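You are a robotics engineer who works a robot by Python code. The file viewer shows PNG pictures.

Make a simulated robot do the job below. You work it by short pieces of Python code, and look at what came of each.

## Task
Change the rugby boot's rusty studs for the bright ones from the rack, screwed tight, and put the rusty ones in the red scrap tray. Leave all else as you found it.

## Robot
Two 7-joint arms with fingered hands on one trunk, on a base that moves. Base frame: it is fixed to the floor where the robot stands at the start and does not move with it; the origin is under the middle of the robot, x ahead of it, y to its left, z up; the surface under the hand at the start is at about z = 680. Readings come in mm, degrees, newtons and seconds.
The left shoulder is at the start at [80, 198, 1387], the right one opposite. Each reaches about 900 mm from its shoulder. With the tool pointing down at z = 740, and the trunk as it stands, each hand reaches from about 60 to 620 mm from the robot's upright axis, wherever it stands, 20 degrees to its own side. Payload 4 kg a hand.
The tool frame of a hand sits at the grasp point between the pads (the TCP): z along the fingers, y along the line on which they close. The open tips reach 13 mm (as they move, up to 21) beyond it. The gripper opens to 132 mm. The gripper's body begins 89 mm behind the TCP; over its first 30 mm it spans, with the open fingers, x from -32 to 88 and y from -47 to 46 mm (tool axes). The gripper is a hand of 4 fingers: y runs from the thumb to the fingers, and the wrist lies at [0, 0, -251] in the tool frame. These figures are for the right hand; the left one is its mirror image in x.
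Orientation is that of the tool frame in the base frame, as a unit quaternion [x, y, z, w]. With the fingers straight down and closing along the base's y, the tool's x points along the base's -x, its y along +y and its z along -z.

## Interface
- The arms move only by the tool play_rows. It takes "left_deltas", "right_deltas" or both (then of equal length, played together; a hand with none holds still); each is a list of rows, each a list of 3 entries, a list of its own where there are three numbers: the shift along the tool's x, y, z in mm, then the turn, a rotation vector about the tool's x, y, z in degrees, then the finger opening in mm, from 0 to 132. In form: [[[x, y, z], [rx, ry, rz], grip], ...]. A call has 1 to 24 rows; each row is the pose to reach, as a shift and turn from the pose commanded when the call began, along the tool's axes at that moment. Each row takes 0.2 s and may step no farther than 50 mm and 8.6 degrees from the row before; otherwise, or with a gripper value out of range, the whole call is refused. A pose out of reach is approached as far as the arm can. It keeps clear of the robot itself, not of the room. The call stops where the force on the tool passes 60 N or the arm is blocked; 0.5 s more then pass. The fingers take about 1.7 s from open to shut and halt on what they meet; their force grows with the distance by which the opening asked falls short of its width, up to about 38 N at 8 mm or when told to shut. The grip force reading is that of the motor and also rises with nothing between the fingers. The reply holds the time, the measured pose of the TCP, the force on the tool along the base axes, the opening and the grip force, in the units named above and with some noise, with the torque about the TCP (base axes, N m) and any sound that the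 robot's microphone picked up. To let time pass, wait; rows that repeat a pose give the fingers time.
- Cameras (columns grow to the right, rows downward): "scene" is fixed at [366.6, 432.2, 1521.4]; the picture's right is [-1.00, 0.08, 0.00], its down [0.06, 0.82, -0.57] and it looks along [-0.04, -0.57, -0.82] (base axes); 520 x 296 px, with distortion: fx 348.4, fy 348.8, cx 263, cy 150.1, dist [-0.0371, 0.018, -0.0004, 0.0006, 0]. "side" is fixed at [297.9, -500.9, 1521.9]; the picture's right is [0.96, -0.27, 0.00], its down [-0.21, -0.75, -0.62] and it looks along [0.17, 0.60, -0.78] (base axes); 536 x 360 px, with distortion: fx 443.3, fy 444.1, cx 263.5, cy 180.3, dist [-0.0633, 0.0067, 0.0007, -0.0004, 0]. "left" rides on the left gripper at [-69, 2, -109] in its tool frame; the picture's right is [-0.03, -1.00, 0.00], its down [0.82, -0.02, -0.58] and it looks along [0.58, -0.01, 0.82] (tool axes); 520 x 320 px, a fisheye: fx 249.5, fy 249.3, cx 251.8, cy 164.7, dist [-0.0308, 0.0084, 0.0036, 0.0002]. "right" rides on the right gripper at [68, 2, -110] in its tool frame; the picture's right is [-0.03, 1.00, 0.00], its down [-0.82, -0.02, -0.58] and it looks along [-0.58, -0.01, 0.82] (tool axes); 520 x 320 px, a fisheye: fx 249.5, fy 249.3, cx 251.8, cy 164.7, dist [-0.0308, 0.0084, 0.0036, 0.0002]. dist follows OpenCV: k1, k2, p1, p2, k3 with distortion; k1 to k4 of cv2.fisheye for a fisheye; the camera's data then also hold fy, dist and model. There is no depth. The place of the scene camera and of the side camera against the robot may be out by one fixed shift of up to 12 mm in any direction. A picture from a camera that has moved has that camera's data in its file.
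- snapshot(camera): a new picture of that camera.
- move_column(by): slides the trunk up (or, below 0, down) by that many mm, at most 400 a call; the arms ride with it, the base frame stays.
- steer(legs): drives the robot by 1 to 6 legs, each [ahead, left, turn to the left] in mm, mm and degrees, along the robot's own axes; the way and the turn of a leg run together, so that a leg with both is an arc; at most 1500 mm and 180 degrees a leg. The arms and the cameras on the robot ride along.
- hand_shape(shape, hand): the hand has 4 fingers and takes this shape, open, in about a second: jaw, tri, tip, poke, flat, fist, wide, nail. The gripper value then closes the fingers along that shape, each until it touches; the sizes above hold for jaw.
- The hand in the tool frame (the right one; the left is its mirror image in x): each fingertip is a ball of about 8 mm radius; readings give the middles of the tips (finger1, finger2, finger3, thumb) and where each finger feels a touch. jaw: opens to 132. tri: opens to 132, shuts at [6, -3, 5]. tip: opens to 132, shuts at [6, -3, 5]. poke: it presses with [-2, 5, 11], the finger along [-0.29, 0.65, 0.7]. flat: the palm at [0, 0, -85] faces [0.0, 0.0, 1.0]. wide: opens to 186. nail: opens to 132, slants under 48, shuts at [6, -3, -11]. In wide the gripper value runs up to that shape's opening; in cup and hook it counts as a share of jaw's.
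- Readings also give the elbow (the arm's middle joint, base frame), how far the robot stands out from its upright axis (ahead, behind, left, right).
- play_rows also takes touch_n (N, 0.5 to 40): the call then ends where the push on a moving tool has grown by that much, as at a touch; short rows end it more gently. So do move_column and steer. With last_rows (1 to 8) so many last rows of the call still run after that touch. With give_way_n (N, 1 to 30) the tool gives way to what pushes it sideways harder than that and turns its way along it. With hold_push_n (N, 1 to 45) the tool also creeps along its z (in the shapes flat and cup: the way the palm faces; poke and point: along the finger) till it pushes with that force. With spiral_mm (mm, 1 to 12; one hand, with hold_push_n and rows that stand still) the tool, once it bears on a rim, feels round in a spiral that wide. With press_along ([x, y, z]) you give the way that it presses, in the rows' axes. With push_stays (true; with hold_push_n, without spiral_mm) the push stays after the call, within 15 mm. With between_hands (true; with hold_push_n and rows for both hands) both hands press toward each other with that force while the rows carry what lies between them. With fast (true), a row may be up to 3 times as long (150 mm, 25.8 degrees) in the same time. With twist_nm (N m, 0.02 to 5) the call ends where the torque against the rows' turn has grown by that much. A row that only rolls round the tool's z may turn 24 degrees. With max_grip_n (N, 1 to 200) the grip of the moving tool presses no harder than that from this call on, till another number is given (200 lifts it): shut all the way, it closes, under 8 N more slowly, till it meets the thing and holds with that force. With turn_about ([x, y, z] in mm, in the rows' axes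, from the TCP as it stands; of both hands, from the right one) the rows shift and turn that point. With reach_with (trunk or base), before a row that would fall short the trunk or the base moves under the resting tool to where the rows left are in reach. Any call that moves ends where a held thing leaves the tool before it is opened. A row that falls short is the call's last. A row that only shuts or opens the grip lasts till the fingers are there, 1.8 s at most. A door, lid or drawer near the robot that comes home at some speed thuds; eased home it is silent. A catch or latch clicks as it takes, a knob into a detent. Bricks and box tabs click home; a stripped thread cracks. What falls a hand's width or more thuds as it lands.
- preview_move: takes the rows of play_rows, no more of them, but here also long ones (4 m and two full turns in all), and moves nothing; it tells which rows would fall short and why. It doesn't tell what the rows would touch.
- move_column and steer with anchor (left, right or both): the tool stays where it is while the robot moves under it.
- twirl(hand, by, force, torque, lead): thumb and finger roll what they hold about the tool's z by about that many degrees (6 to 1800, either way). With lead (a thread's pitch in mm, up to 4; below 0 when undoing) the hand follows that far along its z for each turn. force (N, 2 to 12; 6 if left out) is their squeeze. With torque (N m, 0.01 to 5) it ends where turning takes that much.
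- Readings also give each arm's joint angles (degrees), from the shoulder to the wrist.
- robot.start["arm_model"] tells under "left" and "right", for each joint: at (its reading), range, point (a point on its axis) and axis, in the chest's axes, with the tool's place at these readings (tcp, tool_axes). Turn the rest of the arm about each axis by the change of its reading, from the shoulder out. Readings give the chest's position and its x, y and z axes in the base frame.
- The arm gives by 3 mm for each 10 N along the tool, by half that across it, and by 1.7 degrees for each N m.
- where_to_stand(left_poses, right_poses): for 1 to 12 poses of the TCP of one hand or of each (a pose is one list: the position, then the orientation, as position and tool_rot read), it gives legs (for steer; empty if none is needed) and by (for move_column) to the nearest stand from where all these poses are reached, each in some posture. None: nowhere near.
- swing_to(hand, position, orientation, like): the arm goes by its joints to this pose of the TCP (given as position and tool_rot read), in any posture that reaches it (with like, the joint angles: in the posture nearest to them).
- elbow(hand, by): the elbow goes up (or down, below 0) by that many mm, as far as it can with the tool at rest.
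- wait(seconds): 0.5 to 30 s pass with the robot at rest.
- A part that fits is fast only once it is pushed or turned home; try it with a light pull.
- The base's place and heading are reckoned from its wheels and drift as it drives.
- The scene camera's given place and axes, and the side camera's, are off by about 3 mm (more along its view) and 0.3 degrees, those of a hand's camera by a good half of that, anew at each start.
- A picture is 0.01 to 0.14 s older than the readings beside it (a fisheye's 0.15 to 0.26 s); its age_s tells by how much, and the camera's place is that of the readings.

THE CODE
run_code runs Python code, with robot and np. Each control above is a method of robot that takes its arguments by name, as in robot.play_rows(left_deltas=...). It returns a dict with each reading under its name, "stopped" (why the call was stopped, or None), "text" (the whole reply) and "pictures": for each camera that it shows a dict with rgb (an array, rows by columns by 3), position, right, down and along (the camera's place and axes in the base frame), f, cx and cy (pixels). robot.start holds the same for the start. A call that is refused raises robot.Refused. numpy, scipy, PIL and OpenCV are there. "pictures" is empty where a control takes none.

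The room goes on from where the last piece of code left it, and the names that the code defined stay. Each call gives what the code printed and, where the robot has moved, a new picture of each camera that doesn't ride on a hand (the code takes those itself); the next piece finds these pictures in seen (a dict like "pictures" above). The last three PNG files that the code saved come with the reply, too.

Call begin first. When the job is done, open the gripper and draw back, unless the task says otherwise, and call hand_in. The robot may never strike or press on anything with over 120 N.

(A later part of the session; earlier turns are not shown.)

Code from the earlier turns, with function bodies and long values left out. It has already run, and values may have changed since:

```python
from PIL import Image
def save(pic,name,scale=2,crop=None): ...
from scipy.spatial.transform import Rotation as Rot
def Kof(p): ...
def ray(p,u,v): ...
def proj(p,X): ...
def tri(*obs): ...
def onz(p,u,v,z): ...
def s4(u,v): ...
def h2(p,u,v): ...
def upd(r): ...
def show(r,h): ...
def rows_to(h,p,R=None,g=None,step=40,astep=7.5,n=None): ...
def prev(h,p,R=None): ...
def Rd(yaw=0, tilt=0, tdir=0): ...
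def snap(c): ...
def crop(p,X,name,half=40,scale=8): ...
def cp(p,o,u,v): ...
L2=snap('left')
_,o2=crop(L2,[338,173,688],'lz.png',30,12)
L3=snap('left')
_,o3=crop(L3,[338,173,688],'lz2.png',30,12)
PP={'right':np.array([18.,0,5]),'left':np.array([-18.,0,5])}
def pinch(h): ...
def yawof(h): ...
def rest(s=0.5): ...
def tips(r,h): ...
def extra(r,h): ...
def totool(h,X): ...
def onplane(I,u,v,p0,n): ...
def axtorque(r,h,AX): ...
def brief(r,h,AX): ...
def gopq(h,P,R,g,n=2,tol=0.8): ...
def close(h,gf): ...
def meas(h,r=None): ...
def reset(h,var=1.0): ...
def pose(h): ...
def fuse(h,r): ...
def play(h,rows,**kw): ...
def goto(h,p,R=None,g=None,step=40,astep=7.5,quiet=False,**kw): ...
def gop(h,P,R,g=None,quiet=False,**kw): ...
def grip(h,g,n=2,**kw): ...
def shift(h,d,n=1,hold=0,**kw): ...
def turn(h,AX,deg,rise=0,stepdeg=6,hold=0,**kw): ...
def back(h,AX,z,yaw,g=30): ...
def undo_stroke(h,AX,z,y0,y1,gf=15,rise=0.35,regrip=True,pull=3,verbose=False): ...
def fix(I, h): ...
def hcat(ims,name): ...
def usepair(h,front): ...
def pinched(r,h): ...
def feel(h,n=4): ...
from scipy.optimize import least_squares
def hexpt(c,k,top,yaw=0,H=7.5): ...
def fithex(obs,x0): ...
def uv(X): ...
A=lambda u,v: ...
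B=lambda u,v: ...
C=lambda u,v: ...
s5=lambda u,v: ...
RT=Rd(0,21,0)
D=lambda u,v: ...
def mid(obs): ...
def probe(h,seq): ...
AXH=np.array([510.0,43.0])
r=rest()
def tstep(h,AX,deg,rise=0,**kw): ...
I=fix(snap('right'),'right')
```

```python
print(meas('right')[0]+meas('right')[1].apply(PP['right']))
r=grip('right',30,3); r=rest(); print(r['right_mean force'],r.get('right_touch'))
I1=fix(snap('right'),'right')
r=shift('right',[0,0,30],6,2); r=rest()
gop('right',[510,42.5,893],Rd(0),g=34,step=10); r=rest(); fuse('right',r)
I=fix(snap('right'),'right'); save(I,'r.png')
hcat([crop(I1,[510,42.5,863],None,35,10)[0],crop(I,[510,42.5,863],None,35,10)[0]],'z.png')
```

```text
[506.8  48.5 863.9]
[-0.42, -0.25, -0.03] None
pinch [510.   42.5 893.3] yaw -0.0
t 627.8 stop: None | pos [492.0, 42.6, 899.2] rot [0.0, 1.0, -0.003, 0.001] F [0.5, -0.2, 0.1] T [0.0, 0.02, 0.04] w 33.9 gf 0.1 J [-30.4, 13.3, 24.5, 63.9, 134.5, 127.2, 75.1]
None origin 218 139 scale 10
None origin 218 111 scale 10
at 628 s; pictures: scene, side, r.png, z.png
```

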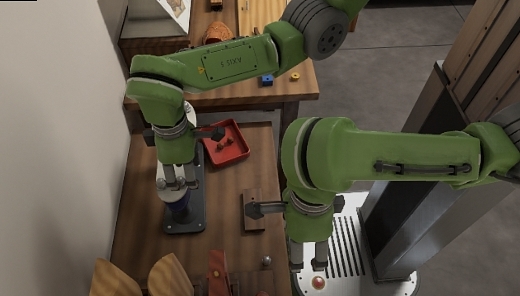

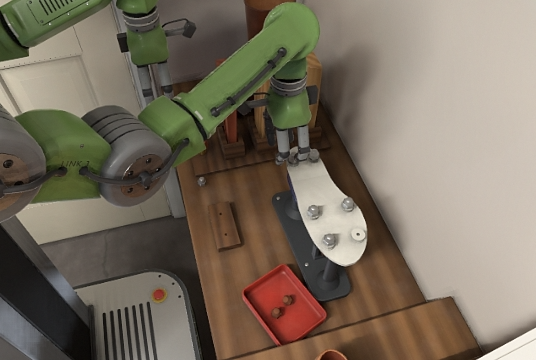

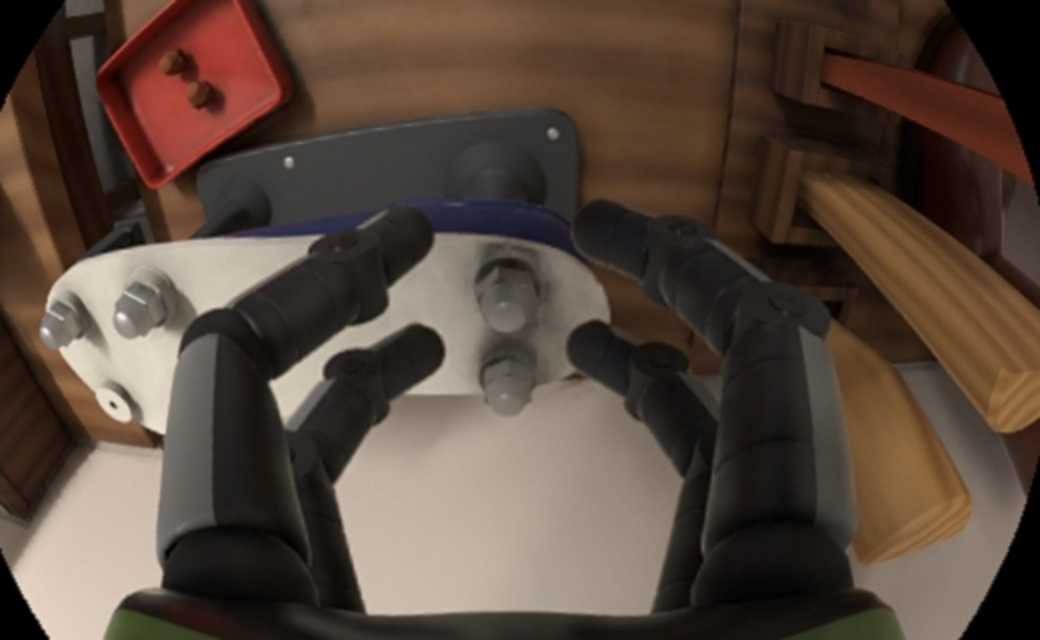

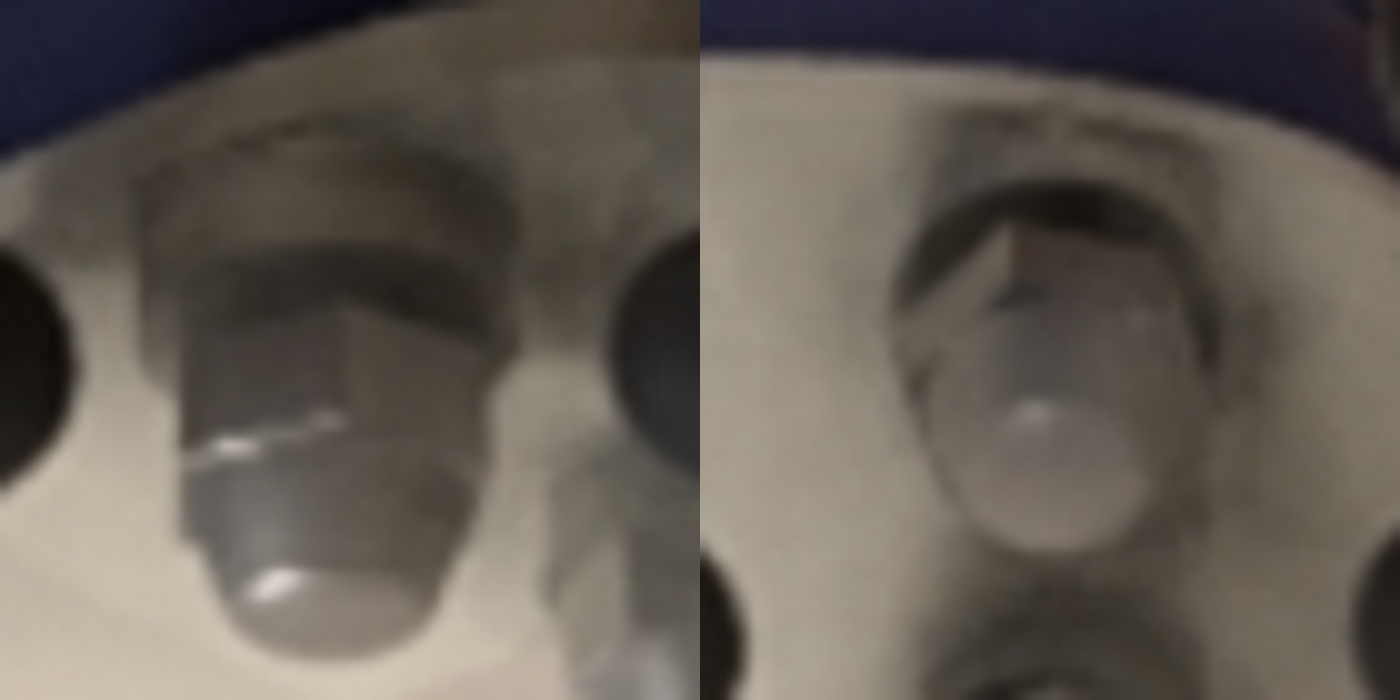

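```python
HEEL=np.array([510.0,42.4,863.])
gop('right',[510,42.4,880],Rd(18),g=32,step=10,quiet=True)
gop('right',[510,42.4,864],Rd(18),g=32,step=3,touch_n=3,quiet=True)
r=close('right',10); brief(r,'right',HEEL); feel('right')
grip('right',0,2,max_grip_n=18)
shift('right',[0,0,-0.8],1,1)
for d in [-13,-20,-20,-25]:
    if tstep('right',HEEL,d,rise=d/360*0.8): break
r=shift('right',[0,0,2.5],1,3); r=rest(); print('pull',r['right_mean force'],r.get('right_touch'))
I=fix(snap('right'),'right'); save(I,'r.png')
_,o=crop(I,pinch('right'),'rz.png',35,10)
```

```text
yaw 18.0 pinch [510.1  42.3 864.3] F [-0.1, 0.6, -3.3] Tz -0.01 w 4.7 gf 9.9 touch [None, [-18.0, 9.4, 5.4], [-18.9, -9.7, 4.6], None] stop None []
touch centre tool [-18.6  -0.1   4.8] base [510.8  42.5 864.5] width 18.2 F [0.51, 0.75, -2.59] yaw 18.0 gf 10.4 [None, [-18.2, 9.2, 4.7], [-19.3, -9.3, 4.1], None]
yaw 5.0 [510.1  42.3 863.4] F [-1.92, 1.45, 0.66] Tz 0.04 [None, [-18.6, 9.9, 5.3], [-19.1, -9.1, 5.5], None] None []
yaw -15.0 [510.1  42.3 863.4] F [-1.41, 2.35, -0.71] Tz 0.10 [None, [-18.2, 9.7, 5.2], [-18.2, -8.2, 4.0], None] None []
yaw -35.0 [510.   42.3 863.3] F [-0.69, 2.64, -0.86] Tz 0.03 [None, [-18.5, 9.5, 4.5], [-18.4, -9.5, 3.8], None] None []
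yaw -60.0 [510.   42.3 863.3] F [0.78, 4.68, -1.51] Tz 0.05 [None, [-17.6, 9.7, 5.3], [-17.7, -9.6, 3.6], None] None []
pull [1.12, 4.09, -4.31] [None, [-18.9, 9.0, 4.9], [-18.2, -9.8, 3.4], None]
rz.png origin 219 136 scale 10
at 648 s; pictures: scene, side, r.png, rz.png
```

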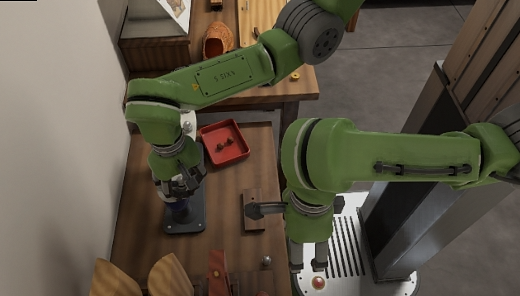

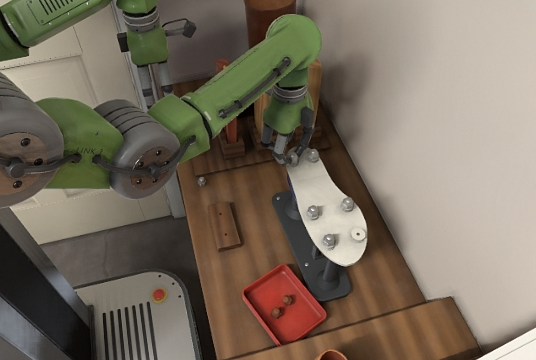

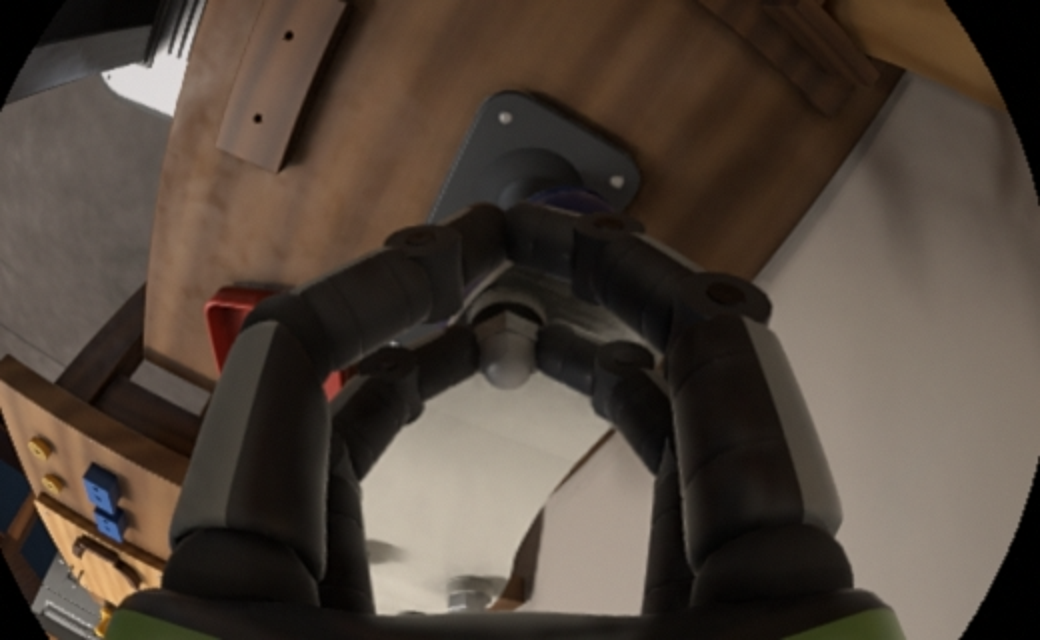

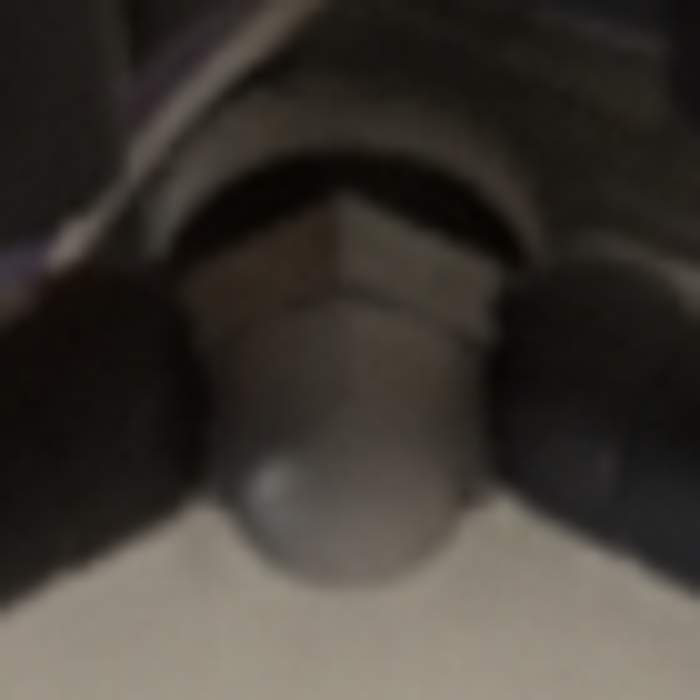

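```python
HEEL=np.array([510.3,42.6,863.])
def do_stroke(h,AX,z,y0,y1,gf=18,tw=0.2):
    back(h,AX,z,y0)
    r=close(h,gf)
    if not pinched(r,h): print('no pinch'); brief(r,h,AX); return 'nopinch'
    r=turn(h,AX,y1-y0,rise=0.8*(y1-y0)/360,stepdeg=5.5,hold=2,twist_nm=tw); brief(r,h,AX)
    if r['stopped']: return r['stopped']
    if abs(axtorque(r,h,AX))>0.13: return 'torque'
z=863.8; nst=1
for k in range(8):
    s=do_stroke('right',HEEL,z,60,-60); nst+=1; z-=0.2
    if s: print(s); break
print(nst,z)
I=fix(snap('right'),'right'); save(I,'r.png')
_,o=crop(I,pinch('right'),'rz.png',35,10)
```

```text
yaw -60.0 pinch [510.4  42.5 863.3] F [-0.8, 2.0, -1.7] Tz 0.01 w 3.6 gf 17.9 touch [None, [-18.7, 8.5, 5.0], [-18.3, -8.9, 4.7], None] stop None []
yaw -60.0 pinch [510.3  42.7 863.4] F [1.2, 3.4, -0.4] Tz 0.01 w 3.4 gf 17.7 touch [None, [-18.7, 8.5, 5.6], [-18.5, -9.8, 4.7], None] stop None []
yaw -60.0 pinch [510.4  42.6 863. ] F [0.3, 0.8, 1.1] Tz 0.03 w 4.0 gf 17.6 touch [None, [-18.8, 8.4, 5.5], [-18.1, -8.7, 5.6], None] stop None []
yaw -60.0 pinch [510.3  42.7 863. ] F [0.6, 2.1, -1.2] Tz 0.01 w 2.4 gf 17.6 touch [None, [-18.9, 9.0, 5.1], [-17.5, -8.7, 4.0], None] stop None []
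yaw -60.0 pinch [510.2  42.7 862.7] F [0.9, 2.6, -0.7] Tz 0.05 w 1.8 gf 17.6 touch [None, [-19.0, 9.6, 5.2], [-17.6, -9.3, 4.5], None] stop None []
yaw -60.0 pinch [510.1  42.6 862.5] F [2.5, 1.3, -2.4] Tz 0.03 w 3.9 gf 18.5 touch [None, [-19.0, 9.1, 5.6], [-17.4, -9.2, 4.8], None] stop None []
yaw -60.0 pinch [510.4  42.5 862.4] F [4.2, 2.0, -1.5] Tz 0.02 w 5.4 gf 17.4 touch [None, [-19.2, 9.5, 6.6], [-17.5, -10.0, 5.5], None] stop None []
yaw -60.0 pinch [510.2  42.5 862.1] F [0.3, 2.1, -1.7] Tz 0.07 w 4.7 gf 18.5 touch [None, [-18.7, 9.3, 5.6], [-18.2, -8.0, 4.9], None] stop None []
9 862.1999999999996
rz.png origin 219 139 scale 10
at 756 s; pictures: scene, side, r.png, rz.png
```

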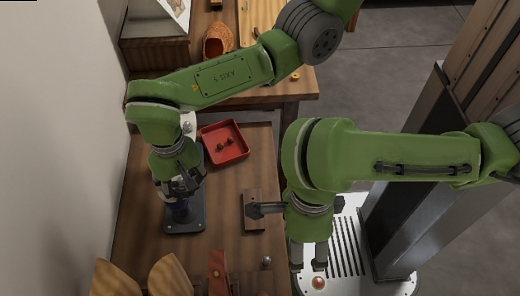

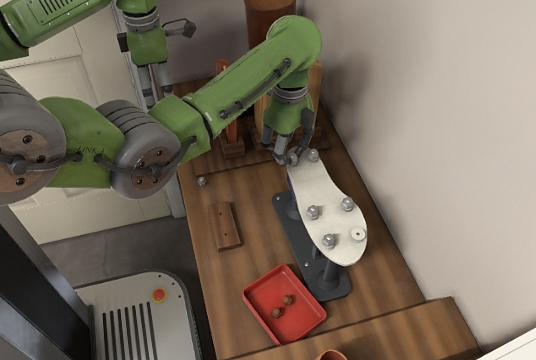

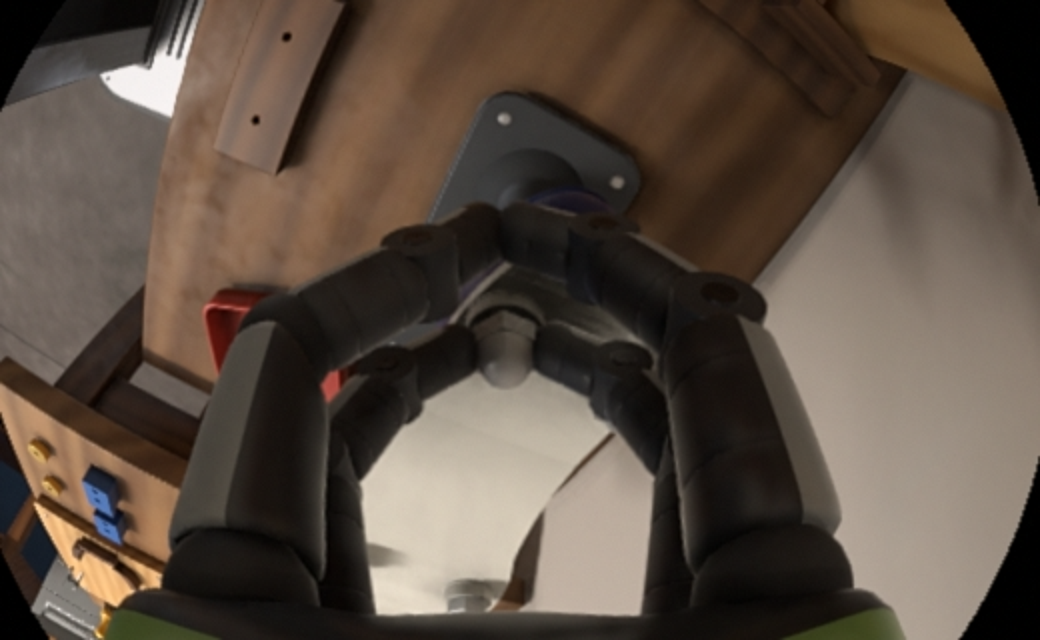

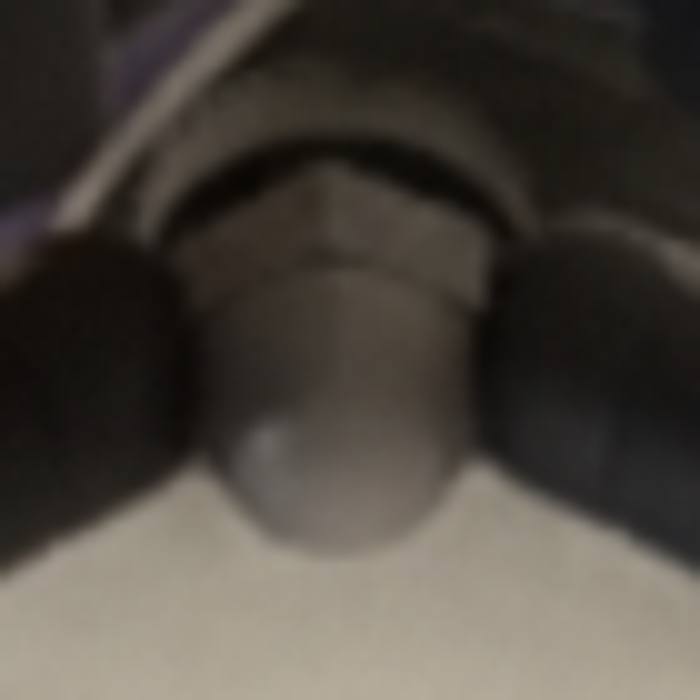

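```python
for k in range(6):
    s=do_stroke('right',HEEL,862.4,60,-60,tw=0.15); nst+=1
    if s: print(s); break
print(nst)
r=rest(); brief(r,'right',HEEL)
I=fix(snap('right'),'right'); save(I,'r.png')
_,o=crop(I,pinch('right'),'rz.png',35,10)
```

```text
yaw -60.0 pinch [510.3  42.4 862. ] F [-0.2, -0.9, -0.2] Tz 0.05 w 5.5 gf 17.7 touch [None, [-19.2, 10.6, 4.6], [-17.8, -9.7, 5.0], None] stop None []
yaw -60.0 pinch [510.3  42.7 862. ] F [0.4, 2.0, -0.5] Tz 0.03 w 5.1 gf 17.9 touch [None, [-19.0, 8.8, 4.7], [-17.9, -9.5, 4.5], None] stop None []
yaw -58.2 pinch [510.8  43.6 862.4] F [1.1, 0.8, -2.3] Tz 0.11 w 4.7 gf 18.2 touch [None, [-19.8, 9.4, 4.4], [-17.6, -9.6, 5.2], None] stop stopped in row 23 (right hand): the torque grew by the amount asked; the commanded pose is now the measured one []
stopped in row 23 (right hand): the torque grew by the amount asked; the commanded pose is now the measured one
12
yaw -58.2 pinch [510.8  43.6 862.4] F [0.8, 0.3, -2.0] Tz 0.12 w 4.7 gf 17.7 touch [None, [-18.5, 8.8, 5.3], [-17.2, -8.6, 5.0], None] stop None []
rz.png origin 220 138 scale 10
at 796 s; pictures: scene, side, r.png, rz.png
```

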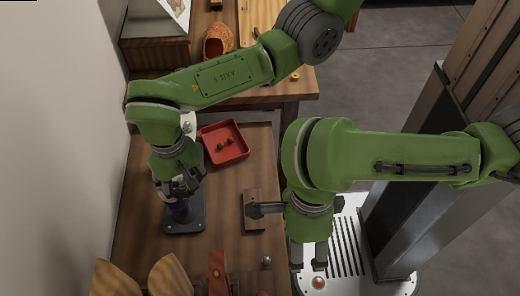

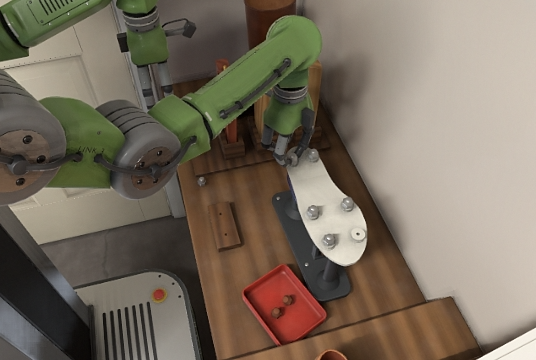

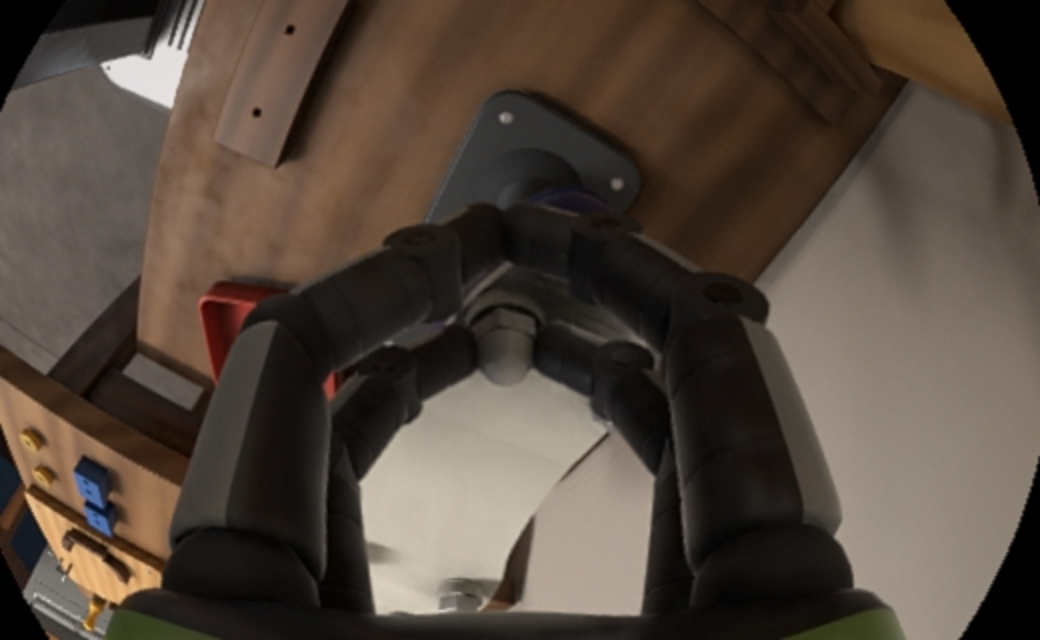

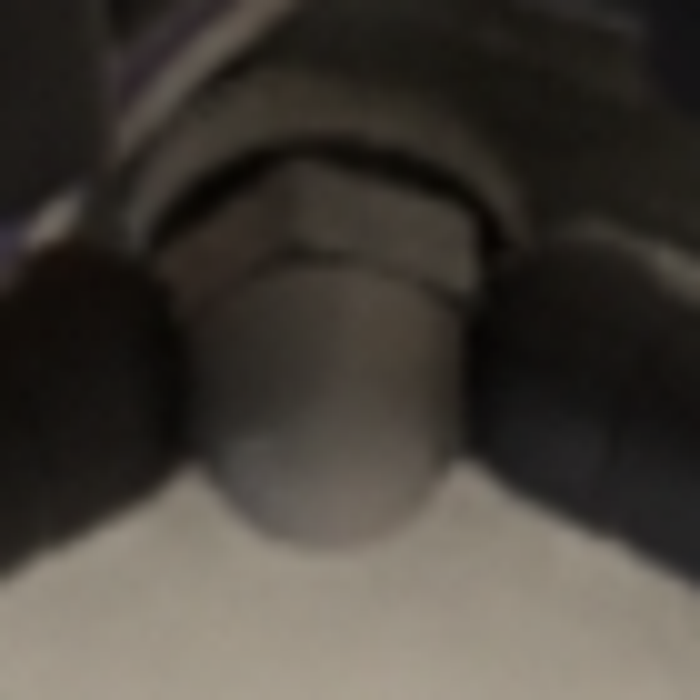

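```python
def settle(h,n=4):
    for i in range(n):
        shift(h,[0,0,0.5 if i%2==0 else -0.5],1,2)
def mtorque(h,AX,n=4):
    ts=[]
    for i in range(n):
        r=rest(); p=np.array(r[h+'_position']); F=np.array(r[h+'_mean force']); T=np.array(r[h+'_torque'])
        ts.append((T+np.cross((p-np.array([AX[0],AX[1],p[2]]))/1000,F))[2])
    return np.mean(ts),r
grip('right',30,2); settle('right')
back('right',HEEL,862.0,12)
r=close('right',38); brief(r,'right',HEEL)
ims=[crop(snap('right'),pinch('right'),None,22,9)[0]]
for k in range(6):
    r=turn('right',HEEL,-4,stepdeg=2,hold=1); t,r2=mtorque('right',HEEL,3)
    print('yaw %.1f'%yawof('right'),'T %.2f'%t,r2['right_mean force'],r2.get('right_touch'),r2['right_finger_force'],r['stopped'],[(k,r[k]) for k in r if 'sound' in k or 'heard' in k])
    if k%2: ims.append(crop(snap('right'),pinch('right'),None,22,9)[0])
    if t>0.42 or np.linalg.norm(r2['right_mean force'])>8: break
ims.append(crop(snap('right'),pinch('right'),None,22,9)[0])
hcat(ims,'z.png')
```

```text
yaw 12.0 pinch [510.5  42.6 862. ] F [-1.6, 1.2, -1.9] Tz 0.03 w 3.9 gf 38.0 touch [None, [-19.3, 8.9, 6.2], [-18.1, -9.9, 6.7], None] stop None []
None origin 230 151 scale 9
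yaw 8.0 T 0.22 [0.15, 2.09, -1.02] [None, [-18.7, 9.8, 6.9], [-17.9, -10.3, 6.3], None] 37.8 None []
yaw 4.0 T 0.33 [0.38, 1.83, -0.44] [None, [-19.0, 9.9, 7.7], [-17.8, -11.2, 8.1], None] 38.0 None []
None origin 231 153 scale 9
yaw -0.0 T 0.35 [0.15, 2.55, -1.07] [None, [-19.1, 10.6, 7.6], [-18.1, -10.7, 7.7], None] 38.1 None []
yaw -4.0 T 0.35 [1.41, 2.55, -0.72] [None, [-19.2, 9.9, 8.1], [-18.1, -10.3, 7.0], None] 37.8 None []
None origin 229 151 scale 9
yaw -8.0 T 0.32 [1.18, 1.88, -1.12] [None, [-18.5, 10.3, 8.2], [-18.7, -10.5, 6.1], None] 38.4 None []
yaw -12.0 T 0.37 [1.53, 2.25, -0.99] [None, [-19.4, 10.0, 7.4], [-17.9, -9.1, 4.2], None] 38.2 None []
None origin 231 151 scale 9
None origin 231 151 scale 9
at 819 s; pictures: scene, side, z.png
```

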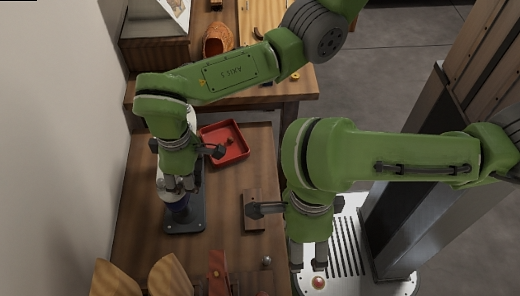

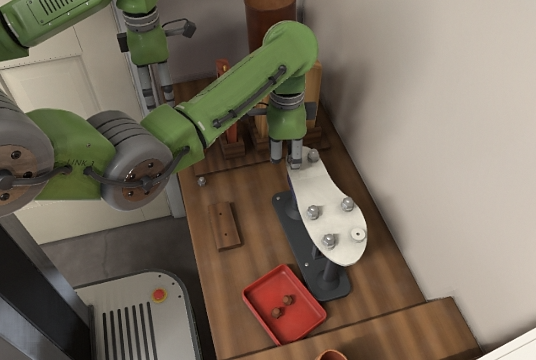

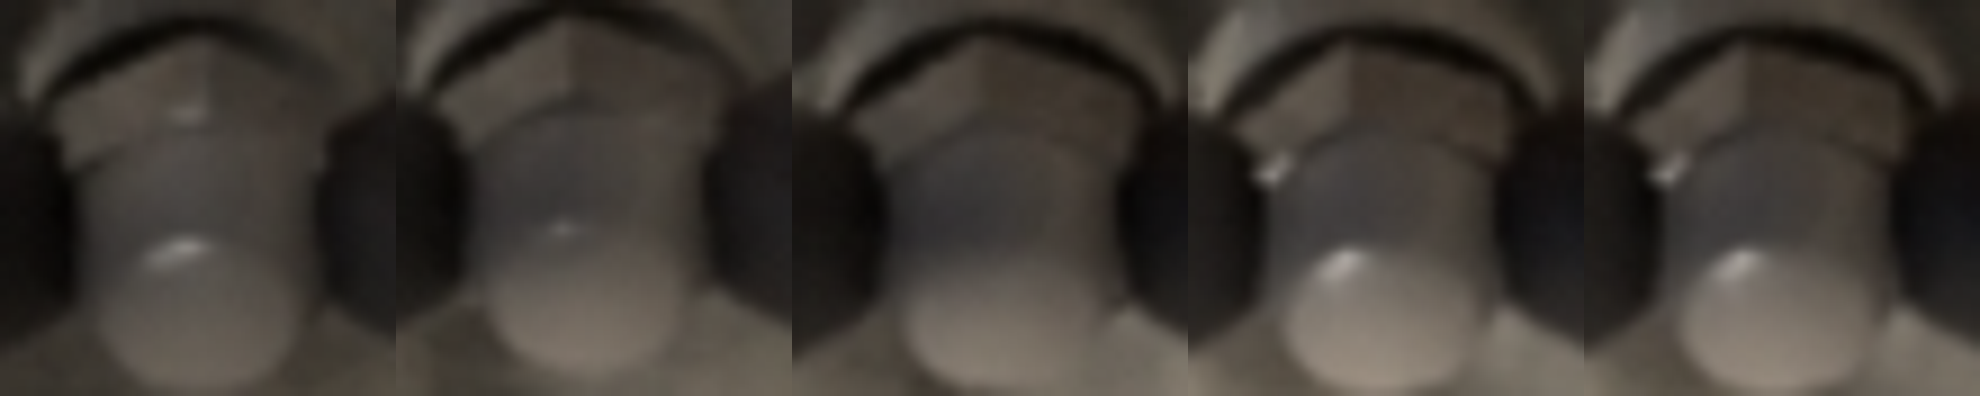

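```python
grip('right',30,2)
back('right',HEEL,863.0,0); rest()
Ia=fix(snap('right'),'right')
back('right',HEEL,863.0,3)
r=close('right',38); brief(r,'right',HEEL)
for k in range(6):
    r=turn('right',HEEL,-3,stepdeg=1.5,hold=1); t,r2=mtorque('right',HEEL,3)
    print('yaw %.1f'%yawof('right'),'T %.2f'%t,r2['right_mean force'],r2.get('right_touch'),r2['right_finger_force'],r['stopped'],[(k,r[k]) for k in r if 'sound' in k or 'heard' in k])
    if t>0.5 or np.linalg.norm(r2['right_mean force'])>8: break
back('right',HEEL,863.0,0); rest()
Ib=fix(snap('right'),'right')
hcat([Image.fromarray(np.clip(J['rgb'][145:200,225:280]*1.6,0,255).astype(np.uint8)).resize((770,770),Image.BICUBIC) for J in (Ia,Ib)],'z.png')
```

```text
yaw 3.0 pinch [510.3  42.7 863.1] F [-0.2, 0.0, -2.5] Tz -0.02 w 5.5 gf 37.4 touch [None, [-19.6, 10.2, 6.8], [-19.4, -8.4, 7.2], None] stop None []
yaw -0.0 T 0.15 [-0.24, -0.73, -1.06] [None, [-18.9, 10.8, 7.0], [-19.2, -9.7, 6.9], None] 38.0 None []
yaw -3.0 T 0.20 [-0.58, -0.11, -1.09] [None, [-19.1, 11.0, 6.9], [-19.2, -8.5, 6.8], None] 37.9 None []
yaw -6.0 T 0.25 [1.52, -0.24, -0.41] [None, [-19.1, 11.1, 6.6], [-18.0, -9.4, 6.4], None] 37.4 None []
yaw -9.0 T 0.32 [0.55, -0.66, -0.53] [None, [-18.7, 10.9, 7.3], [-17.6, -9.6, 4.3], None] 38.4 None []
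yaw -12.0 T 0.39 [-1.97, -0.57, 2.1] [None, [-19.4, 10.2, 6.6], [-18.1, -8.7, 5.2], None] 37.7 None []
yaw -15.0 T 0.45 [1.02, -1.57, -0.32] [None, [-19.1, 10.7, 4.8], [-17.3, -8.5, 5.1], None] 37.3 None []
at 844 s; pictures: scene, side, z.png
```

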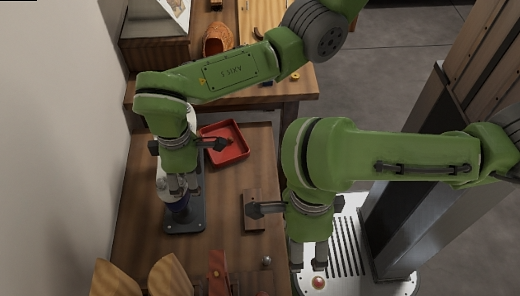

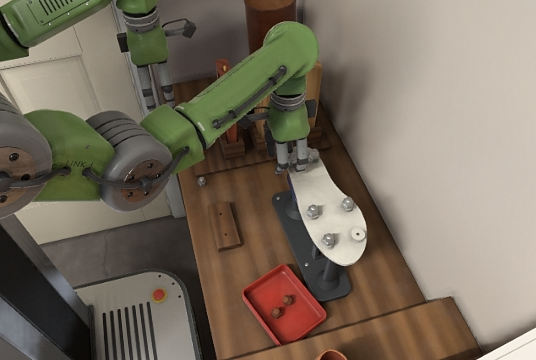

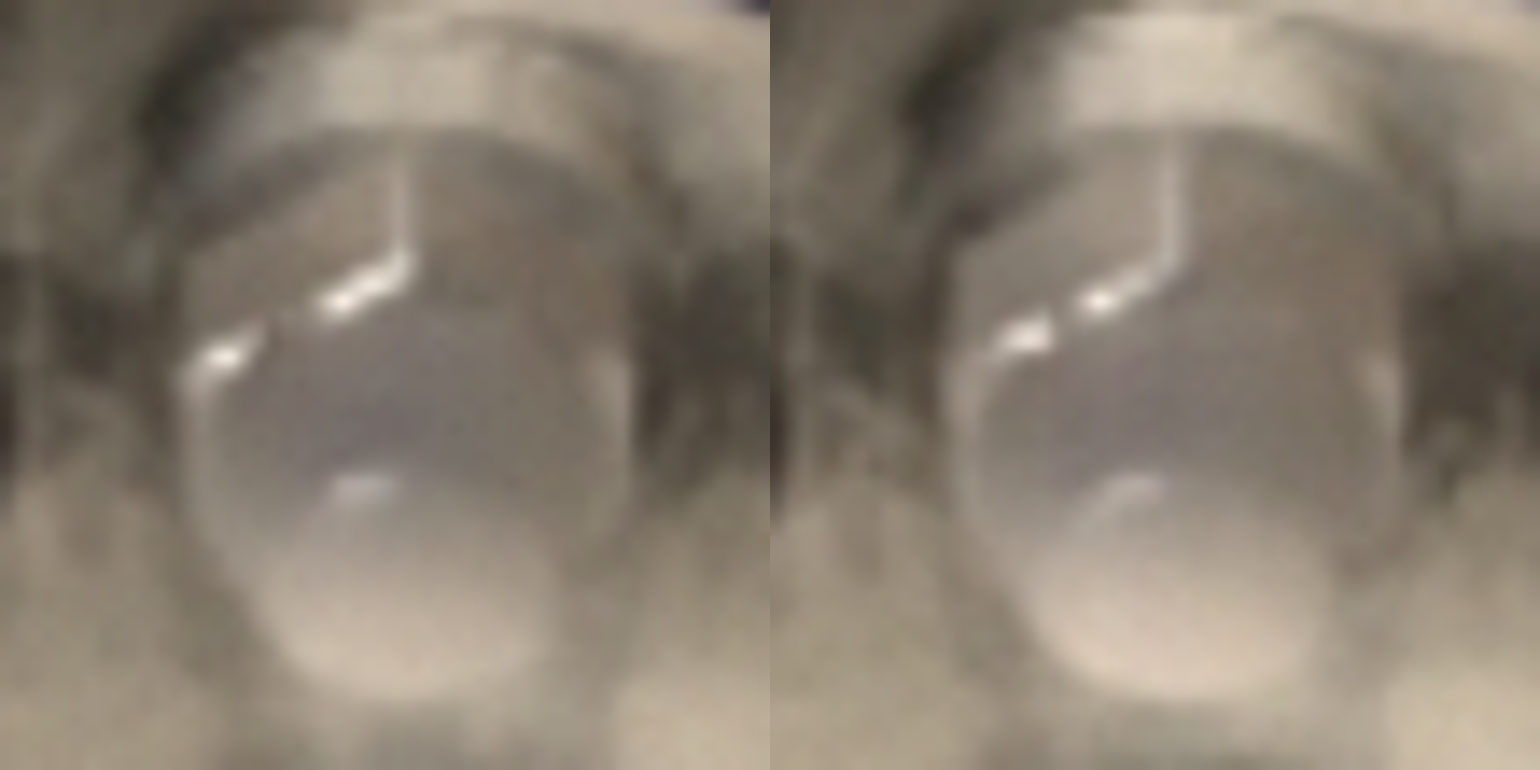

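```python
shift('right',[0,0,50],5,2)
gop('right',[450,-120,950],Rd(0),quiet=True)
goto('right',[340,-330,980],Rd(0),g=60)
rest(); reset('left'); usepair('left',True)
def prevp(h,P,R): 
    r=robot.preview_move(**{h+'_deltas':rows_to(h,np.array(P)-R.apply(PP[h]),R,n=10)}); print(r['text'].split('\n')[0])
for yw in (60,120): prevp('left',[339.5,172.5,692],Rd(yw))
for yw in (120,175): prevp('left',[563,-158,880],Rd(yw))
gop('left',[320,150,900],Rd(60),g=60)
gop('left',[335,160,790],Rd(120),g=60)
```

```text
t 849.8 stop: None | pos [341.5, -332.2, 977.9] rot [-0.001, 1.0, 0.0, -0.001] F [0.3, 0.1, 0.7] T [-0.02, -0.02, 0.01] w 59.0 gf 0.0 J [27.1, -39.4, 65.9, 87.3, 117.4, 150.9, 0.1]
every row is in reach
every row is in reach
left hand would fall short: row 10 (row 10: the arm is stretched; short by 26.0 mm and 6.0 degrees; the last pose is in reach with the trunk moved by -100.0 mm; with reach_with the robot looks for a place from which the rows are in reach)
left hand would fall short: row 10 (row 10: the arm is stretched; short by 26.0 mm and 9.0 degrees; the last pose is in reach with the trunk moved by -100.0 mm; with reach_with the robot looks for a place from which the rows are in reach)
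pinch [320.3 150.7 900.1] yaw 60.0
t 853.2 stop: None | pos [311.5, 135.8, 905.3] rot [-0.5, 0.866, -0.001, 0.0] F [-0.2, 1.1, 0.1] T [0.01, 0.03, -0.01] w 59.6 gf 0.1 J [-14.9, -36.0, 35.8, 107.4, 128.4, 136.9, -66.8]
pinch [335.2 160.  790. ] yaw 120.2
t 855.3 stop: None | pos [344.6, 144.4, 795.0] rot [0.868, -0.497, 0.0, 0.001] F [-0.7, -0.2, 0.6] T [0.01, 0.01, -0.02] w 59.6 gf 0.0 J [-11.0, -19.8, 14.6, 96.6, 143.8, 111.5, 5.1]
at 855 s; pictures: scene, side
```

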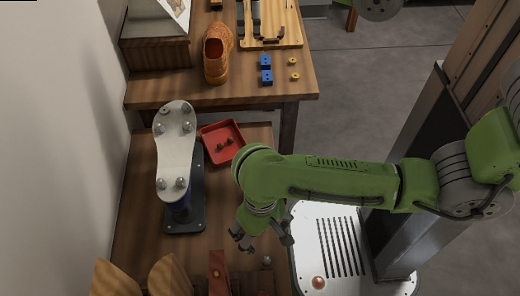

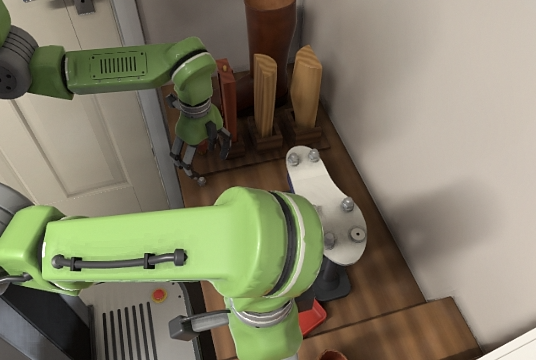

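```python
U={};OU={};ims=[]
for nm,p in [('a',[325,195,745]),('b',[339.5,172.5,722])]:
    r=gop('left',p,Rd(120),g=36,step=10); settle('left',2); r=rest(); U[nm]=fix(snap('left'),'left')
    im,OU[nm]=crop(U[nm],[339.5,172.5,694],None,25,14); ims.append(im)
hcat(ims,'z.png'); save(U['b'],'l.png')
```

```text
pinch [324.5 195.5 745.3] yaw 120.1
t 857.0 stop: None | pos [332.4, 181.0, 751.1] rot [0.867, -0.498, 0.0, 0.001] F [-0.1, -0.4, 0.4] T [0.02, -0.02, -0.03] w 34.3 gf 0.0 J [-3.8, -19.0, 10.1, 91.9, 149.4, 99.9, 3.1]
None origin 229 97 scale 14
pinch [339.5 172.6 721.7] yaw 119.9
t 860.2 stop: None | pos [348.7, 157.3, 725.6] rot [0.865, -0.502, -0.003, 0.001] F [0.5, 0.3, 0.1] T [0.01, 0.06, 0.01] w 34.3 gf 0.1 J [-8.6, -13.7, 7.6, 85.2, 151.4, 94.9, 9.7]
None origin 227 73 scale 14
at 862 s; pictures: scene, side, z.png, l.png
```

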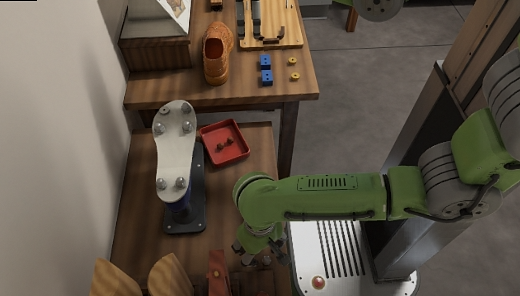

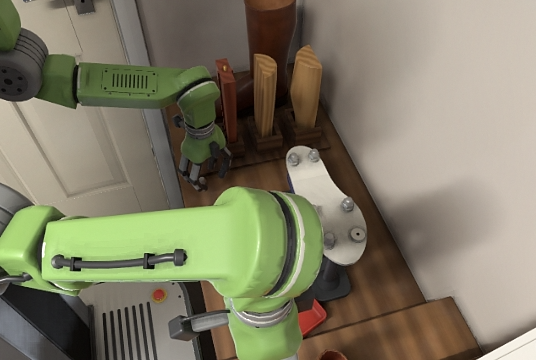

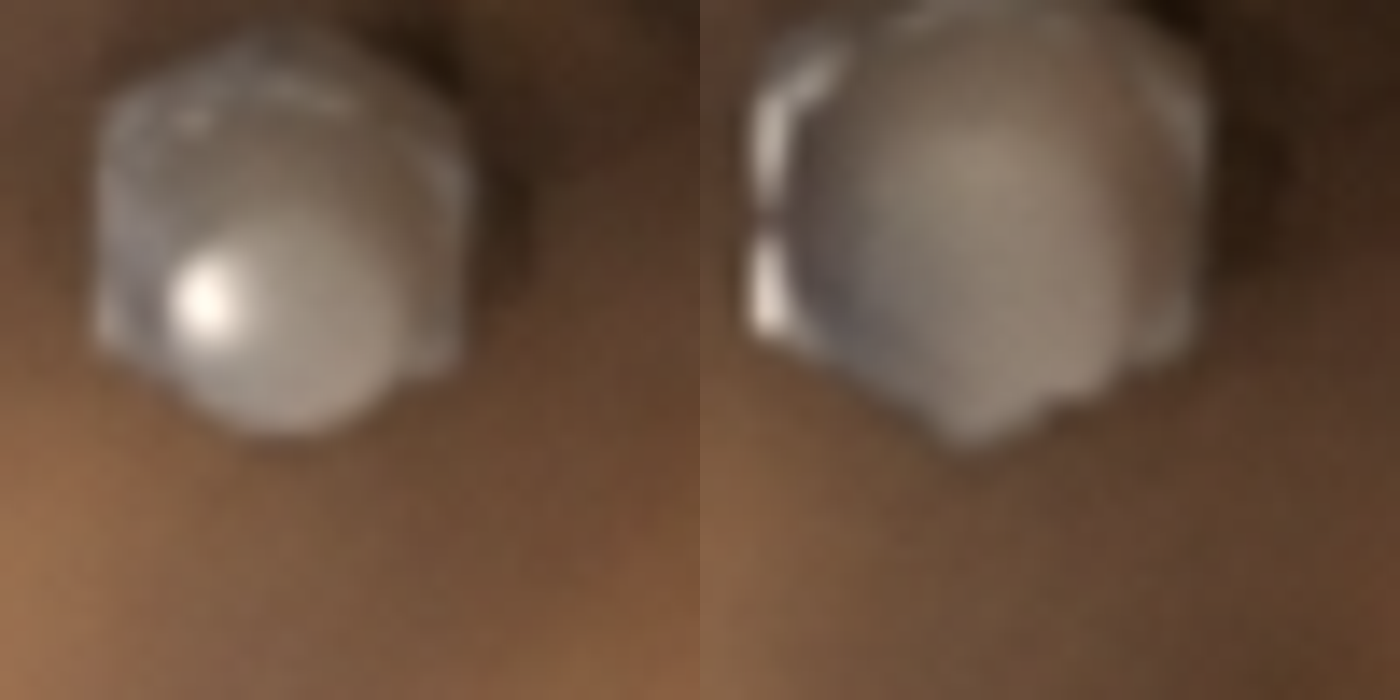

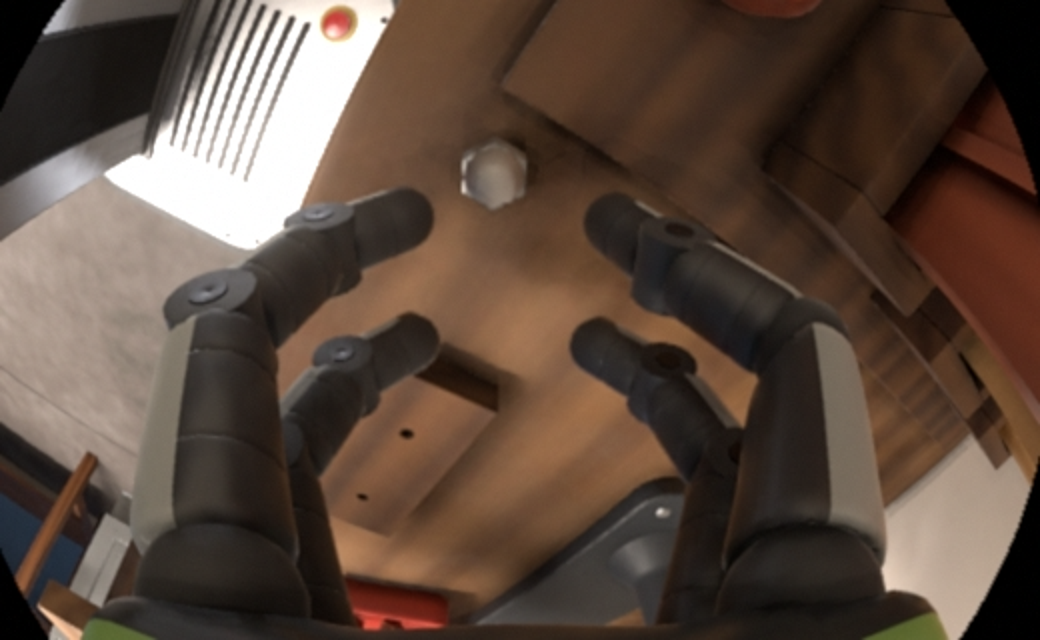

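```python
J=U['b']; p,R=pose('left')
for t in [(-18,25.2,5),(-18,-25.2,5),(18,25.2,5),(18,-25.2,5)]: print(t,proj(J,p+R.apply(t))*2+.5)
ims=[];OU={}
for nm in 'ab':
    im,OU[nm]=crop(U[nm],[338,176.5,690],None,25,14); ims.append(im)
hcat(ims,'z.png')
save(J,'l.png',5,(170,70,340,200))
```

```text
(-18, 25.2, 5) [404.5 234.2]
(-18, -25.2, 5) [603.6 238.6]
(18, 25.2, 5) [414.5 347.8]
(18, -25.2, 5) [587.6 351.2]
None origin 230 90 scale 14
None origin 228 65 scale 14
at 862 s; pictures: z.png, l.png
```

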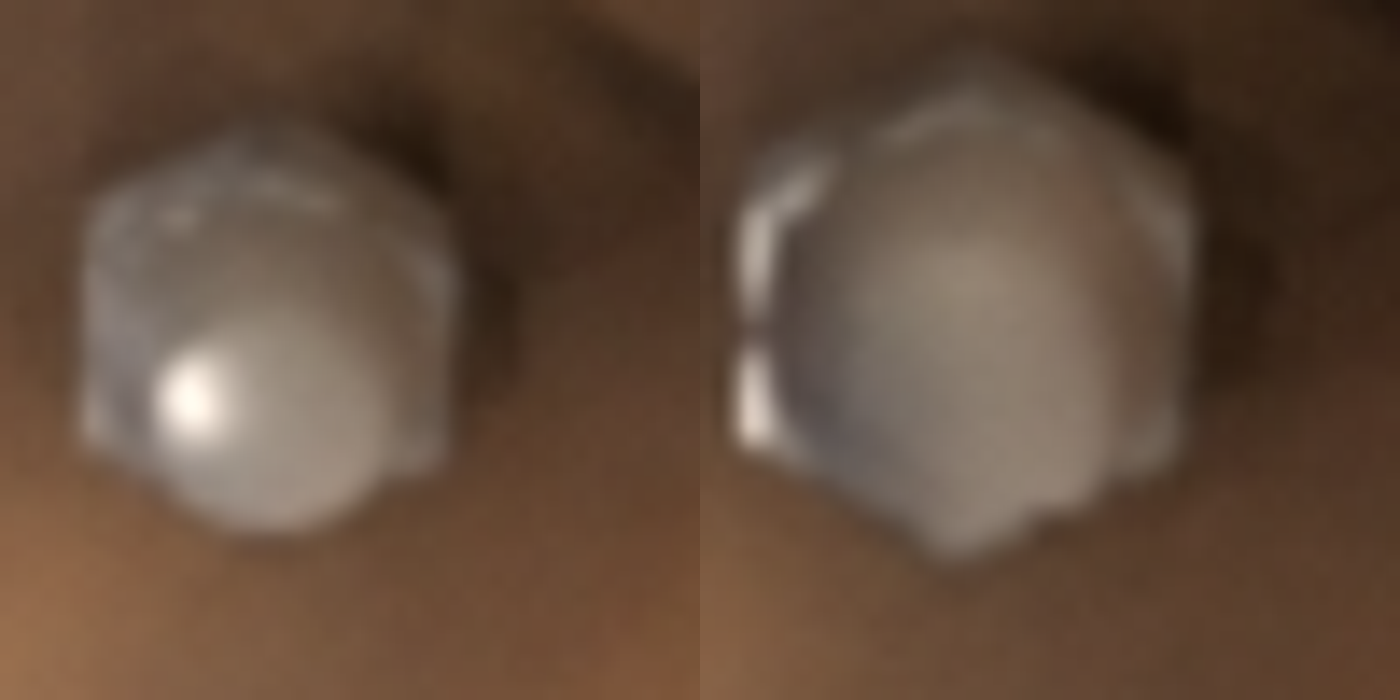

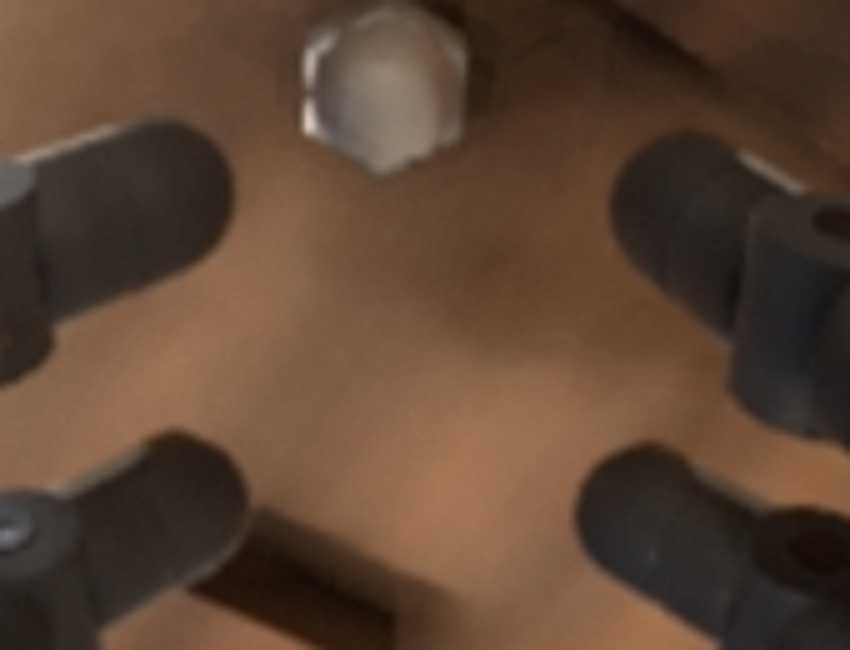

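```python
def adj(J,x):
    K=dict(J); M=np.array([J['right'],J['down'],J['along']]).T
    K['position']=J['position']+M@x[:3]; M2=M@Rot.from_rotvec(x[3:6],degrees=True).as_matrix()
    K['right'],K['down'],K['along']=M2.T; return K
A=lambda u,v:cp(U['a'],OU['a'],u,v); B=lambda u,v:cp(U['b'],OU['b'],u-700,v)
# corner k: direction 180+60k ; camera side at yaw 120 is k=-1, at yaw 0 is k=3
ob1=[(A(275,110),-1,0),(A(85,212),0,0),(A(445,220),-2,0),(A(85,448),1,1),(A(445,465),-3,1),(A(460,275),-2,1),
     (B(975,45),-1,0),(B(752,172),0,0),(B(1195,222),-2,1),(B(742,205),0,1),(B(740,440),1,1),(B(958,562),2,1),(B(1182,455),-3,1)]
ob2=[(cp(L2,o2,378,222),3,1),(cp(L2,o2,548,335),2,1),(cp(L2,o2,543,497),1,1),(cp(L2,o2,380,578),0,1),(cp(L2,o2,205,492),-1,1),(cp(L2,o2,205,305),-2,1)]
p,R=pose('left')
fo=[((-18,25.2,5),(201.6,108.6)),((-18,-25.2,5),(306.8,111)),((18,25.2,5),(206.6,169)),((18,-25.2,5),(297.6,172.2))]
def res(x):
    out=[(proj(adj(J,x),hexpt(x[6:9],k,t,x[9],8.3))-[u,v])*w for ob,w in ((ob1,1),(ob2,.5)) for (J,u,v),k,t in ob]
    out+=[(proj(adj(U['b'],x),p+R.apply(t))-uv)*1.0 for t,uv in fo]
    out+=[x[3:6]/0.25,x[:3]/3]
    return np.concatenate(out)
s=least_squares(res,np.r_[np.zeros(6),339,175,686,0]); print(s.x,np.sqrt(np.mean(s.fun**2))); print(s.fun)
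CALL=s.x[:6]; BS=s.x[6:9]
print(tri(cp(adj(L2,CALL),o2,368,445),cp(adj(L3,CALL),o3,312,480),cp(adj(U['a'],CALL),OU['a'],272,420)))
```

```text
[ -1.4   2.8   6.4   0.1   0.2  -0.  334.5 172.6 689.   -0.3] 0.5542734144377209
[ 0.3 -0.1  1.  -0.9  0.7 -0.7  0.2  0.3  0.3 -0.1  0.1 -0.2 -0.4 -0.2 -0.  -1.  -0.3 -0.2 -0.5  0.3 -0.2  0.8 -0.2  0.7 -0.2  0.5  0.3 -0.   0.3 -0.6  0.2
  0.2 -0.1  0.3  0.3  0.1  0.3  0.3  0.2  0.4 -0.8  0.6  0.1  0.4 -0.4 -1.   0.3  0.6 -0.1 -0.5  0.9  2.1]
(array([334.9, 172.7, 702.9]), array([0.7, 0.7, 0.5]))
at 862 s; pictures: none, as the robot has not moved
```

```python
def lsnap(): return adj(fix(snap('left'),'left'),CALL)
gop('left',[334.6,172.6,714],Rd(120),g=30,step=4); settle('left',2)
gop('left',[334.6,172.6,700],Rd(120),g=30,step=3,touch_n=2); r=rest(); print(r['left_mean force'],r.get('left_touch'))
I=lsnap(); save(I,'l.png'); _,o=crop(I,pinch('left'),'lz.png',55,8)
```

```text
pinch [334.5 172.6 713.9] yaw 120.0
t 863.2 stop: None | pos [342.9, 157.0, 718.2] rot [0.865, -0.502, -0.002, 0.001] F [-0.3, 0.2, 0.3] T [-0.02, -0.02, -0.01] w 29.2 gf 0.0 J [-8.8, -13.7, 6.9, 84.4, 152.3, 92.9, 10.7]
pinch [334.6 172.6 699.9] yaw 120.0
t 866.5 stop: None | pos [343.6, 157.1, 703.9] rot [0.867, -0.499, 0.001, -0.001] F [-0.2, 0.0, 0.3] T [-0.04, -0.03, -0.02] w 29.3 gf 0.1 J [-8.6, -12.5, 5.5, 82.1, 153.7, 89.2, 12.6]
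[-0.34, 0.05, 0.1] None
lz.png origin 198 53 scale 8
at 867 s; pictures: scene, side, l.png, lz.png
```

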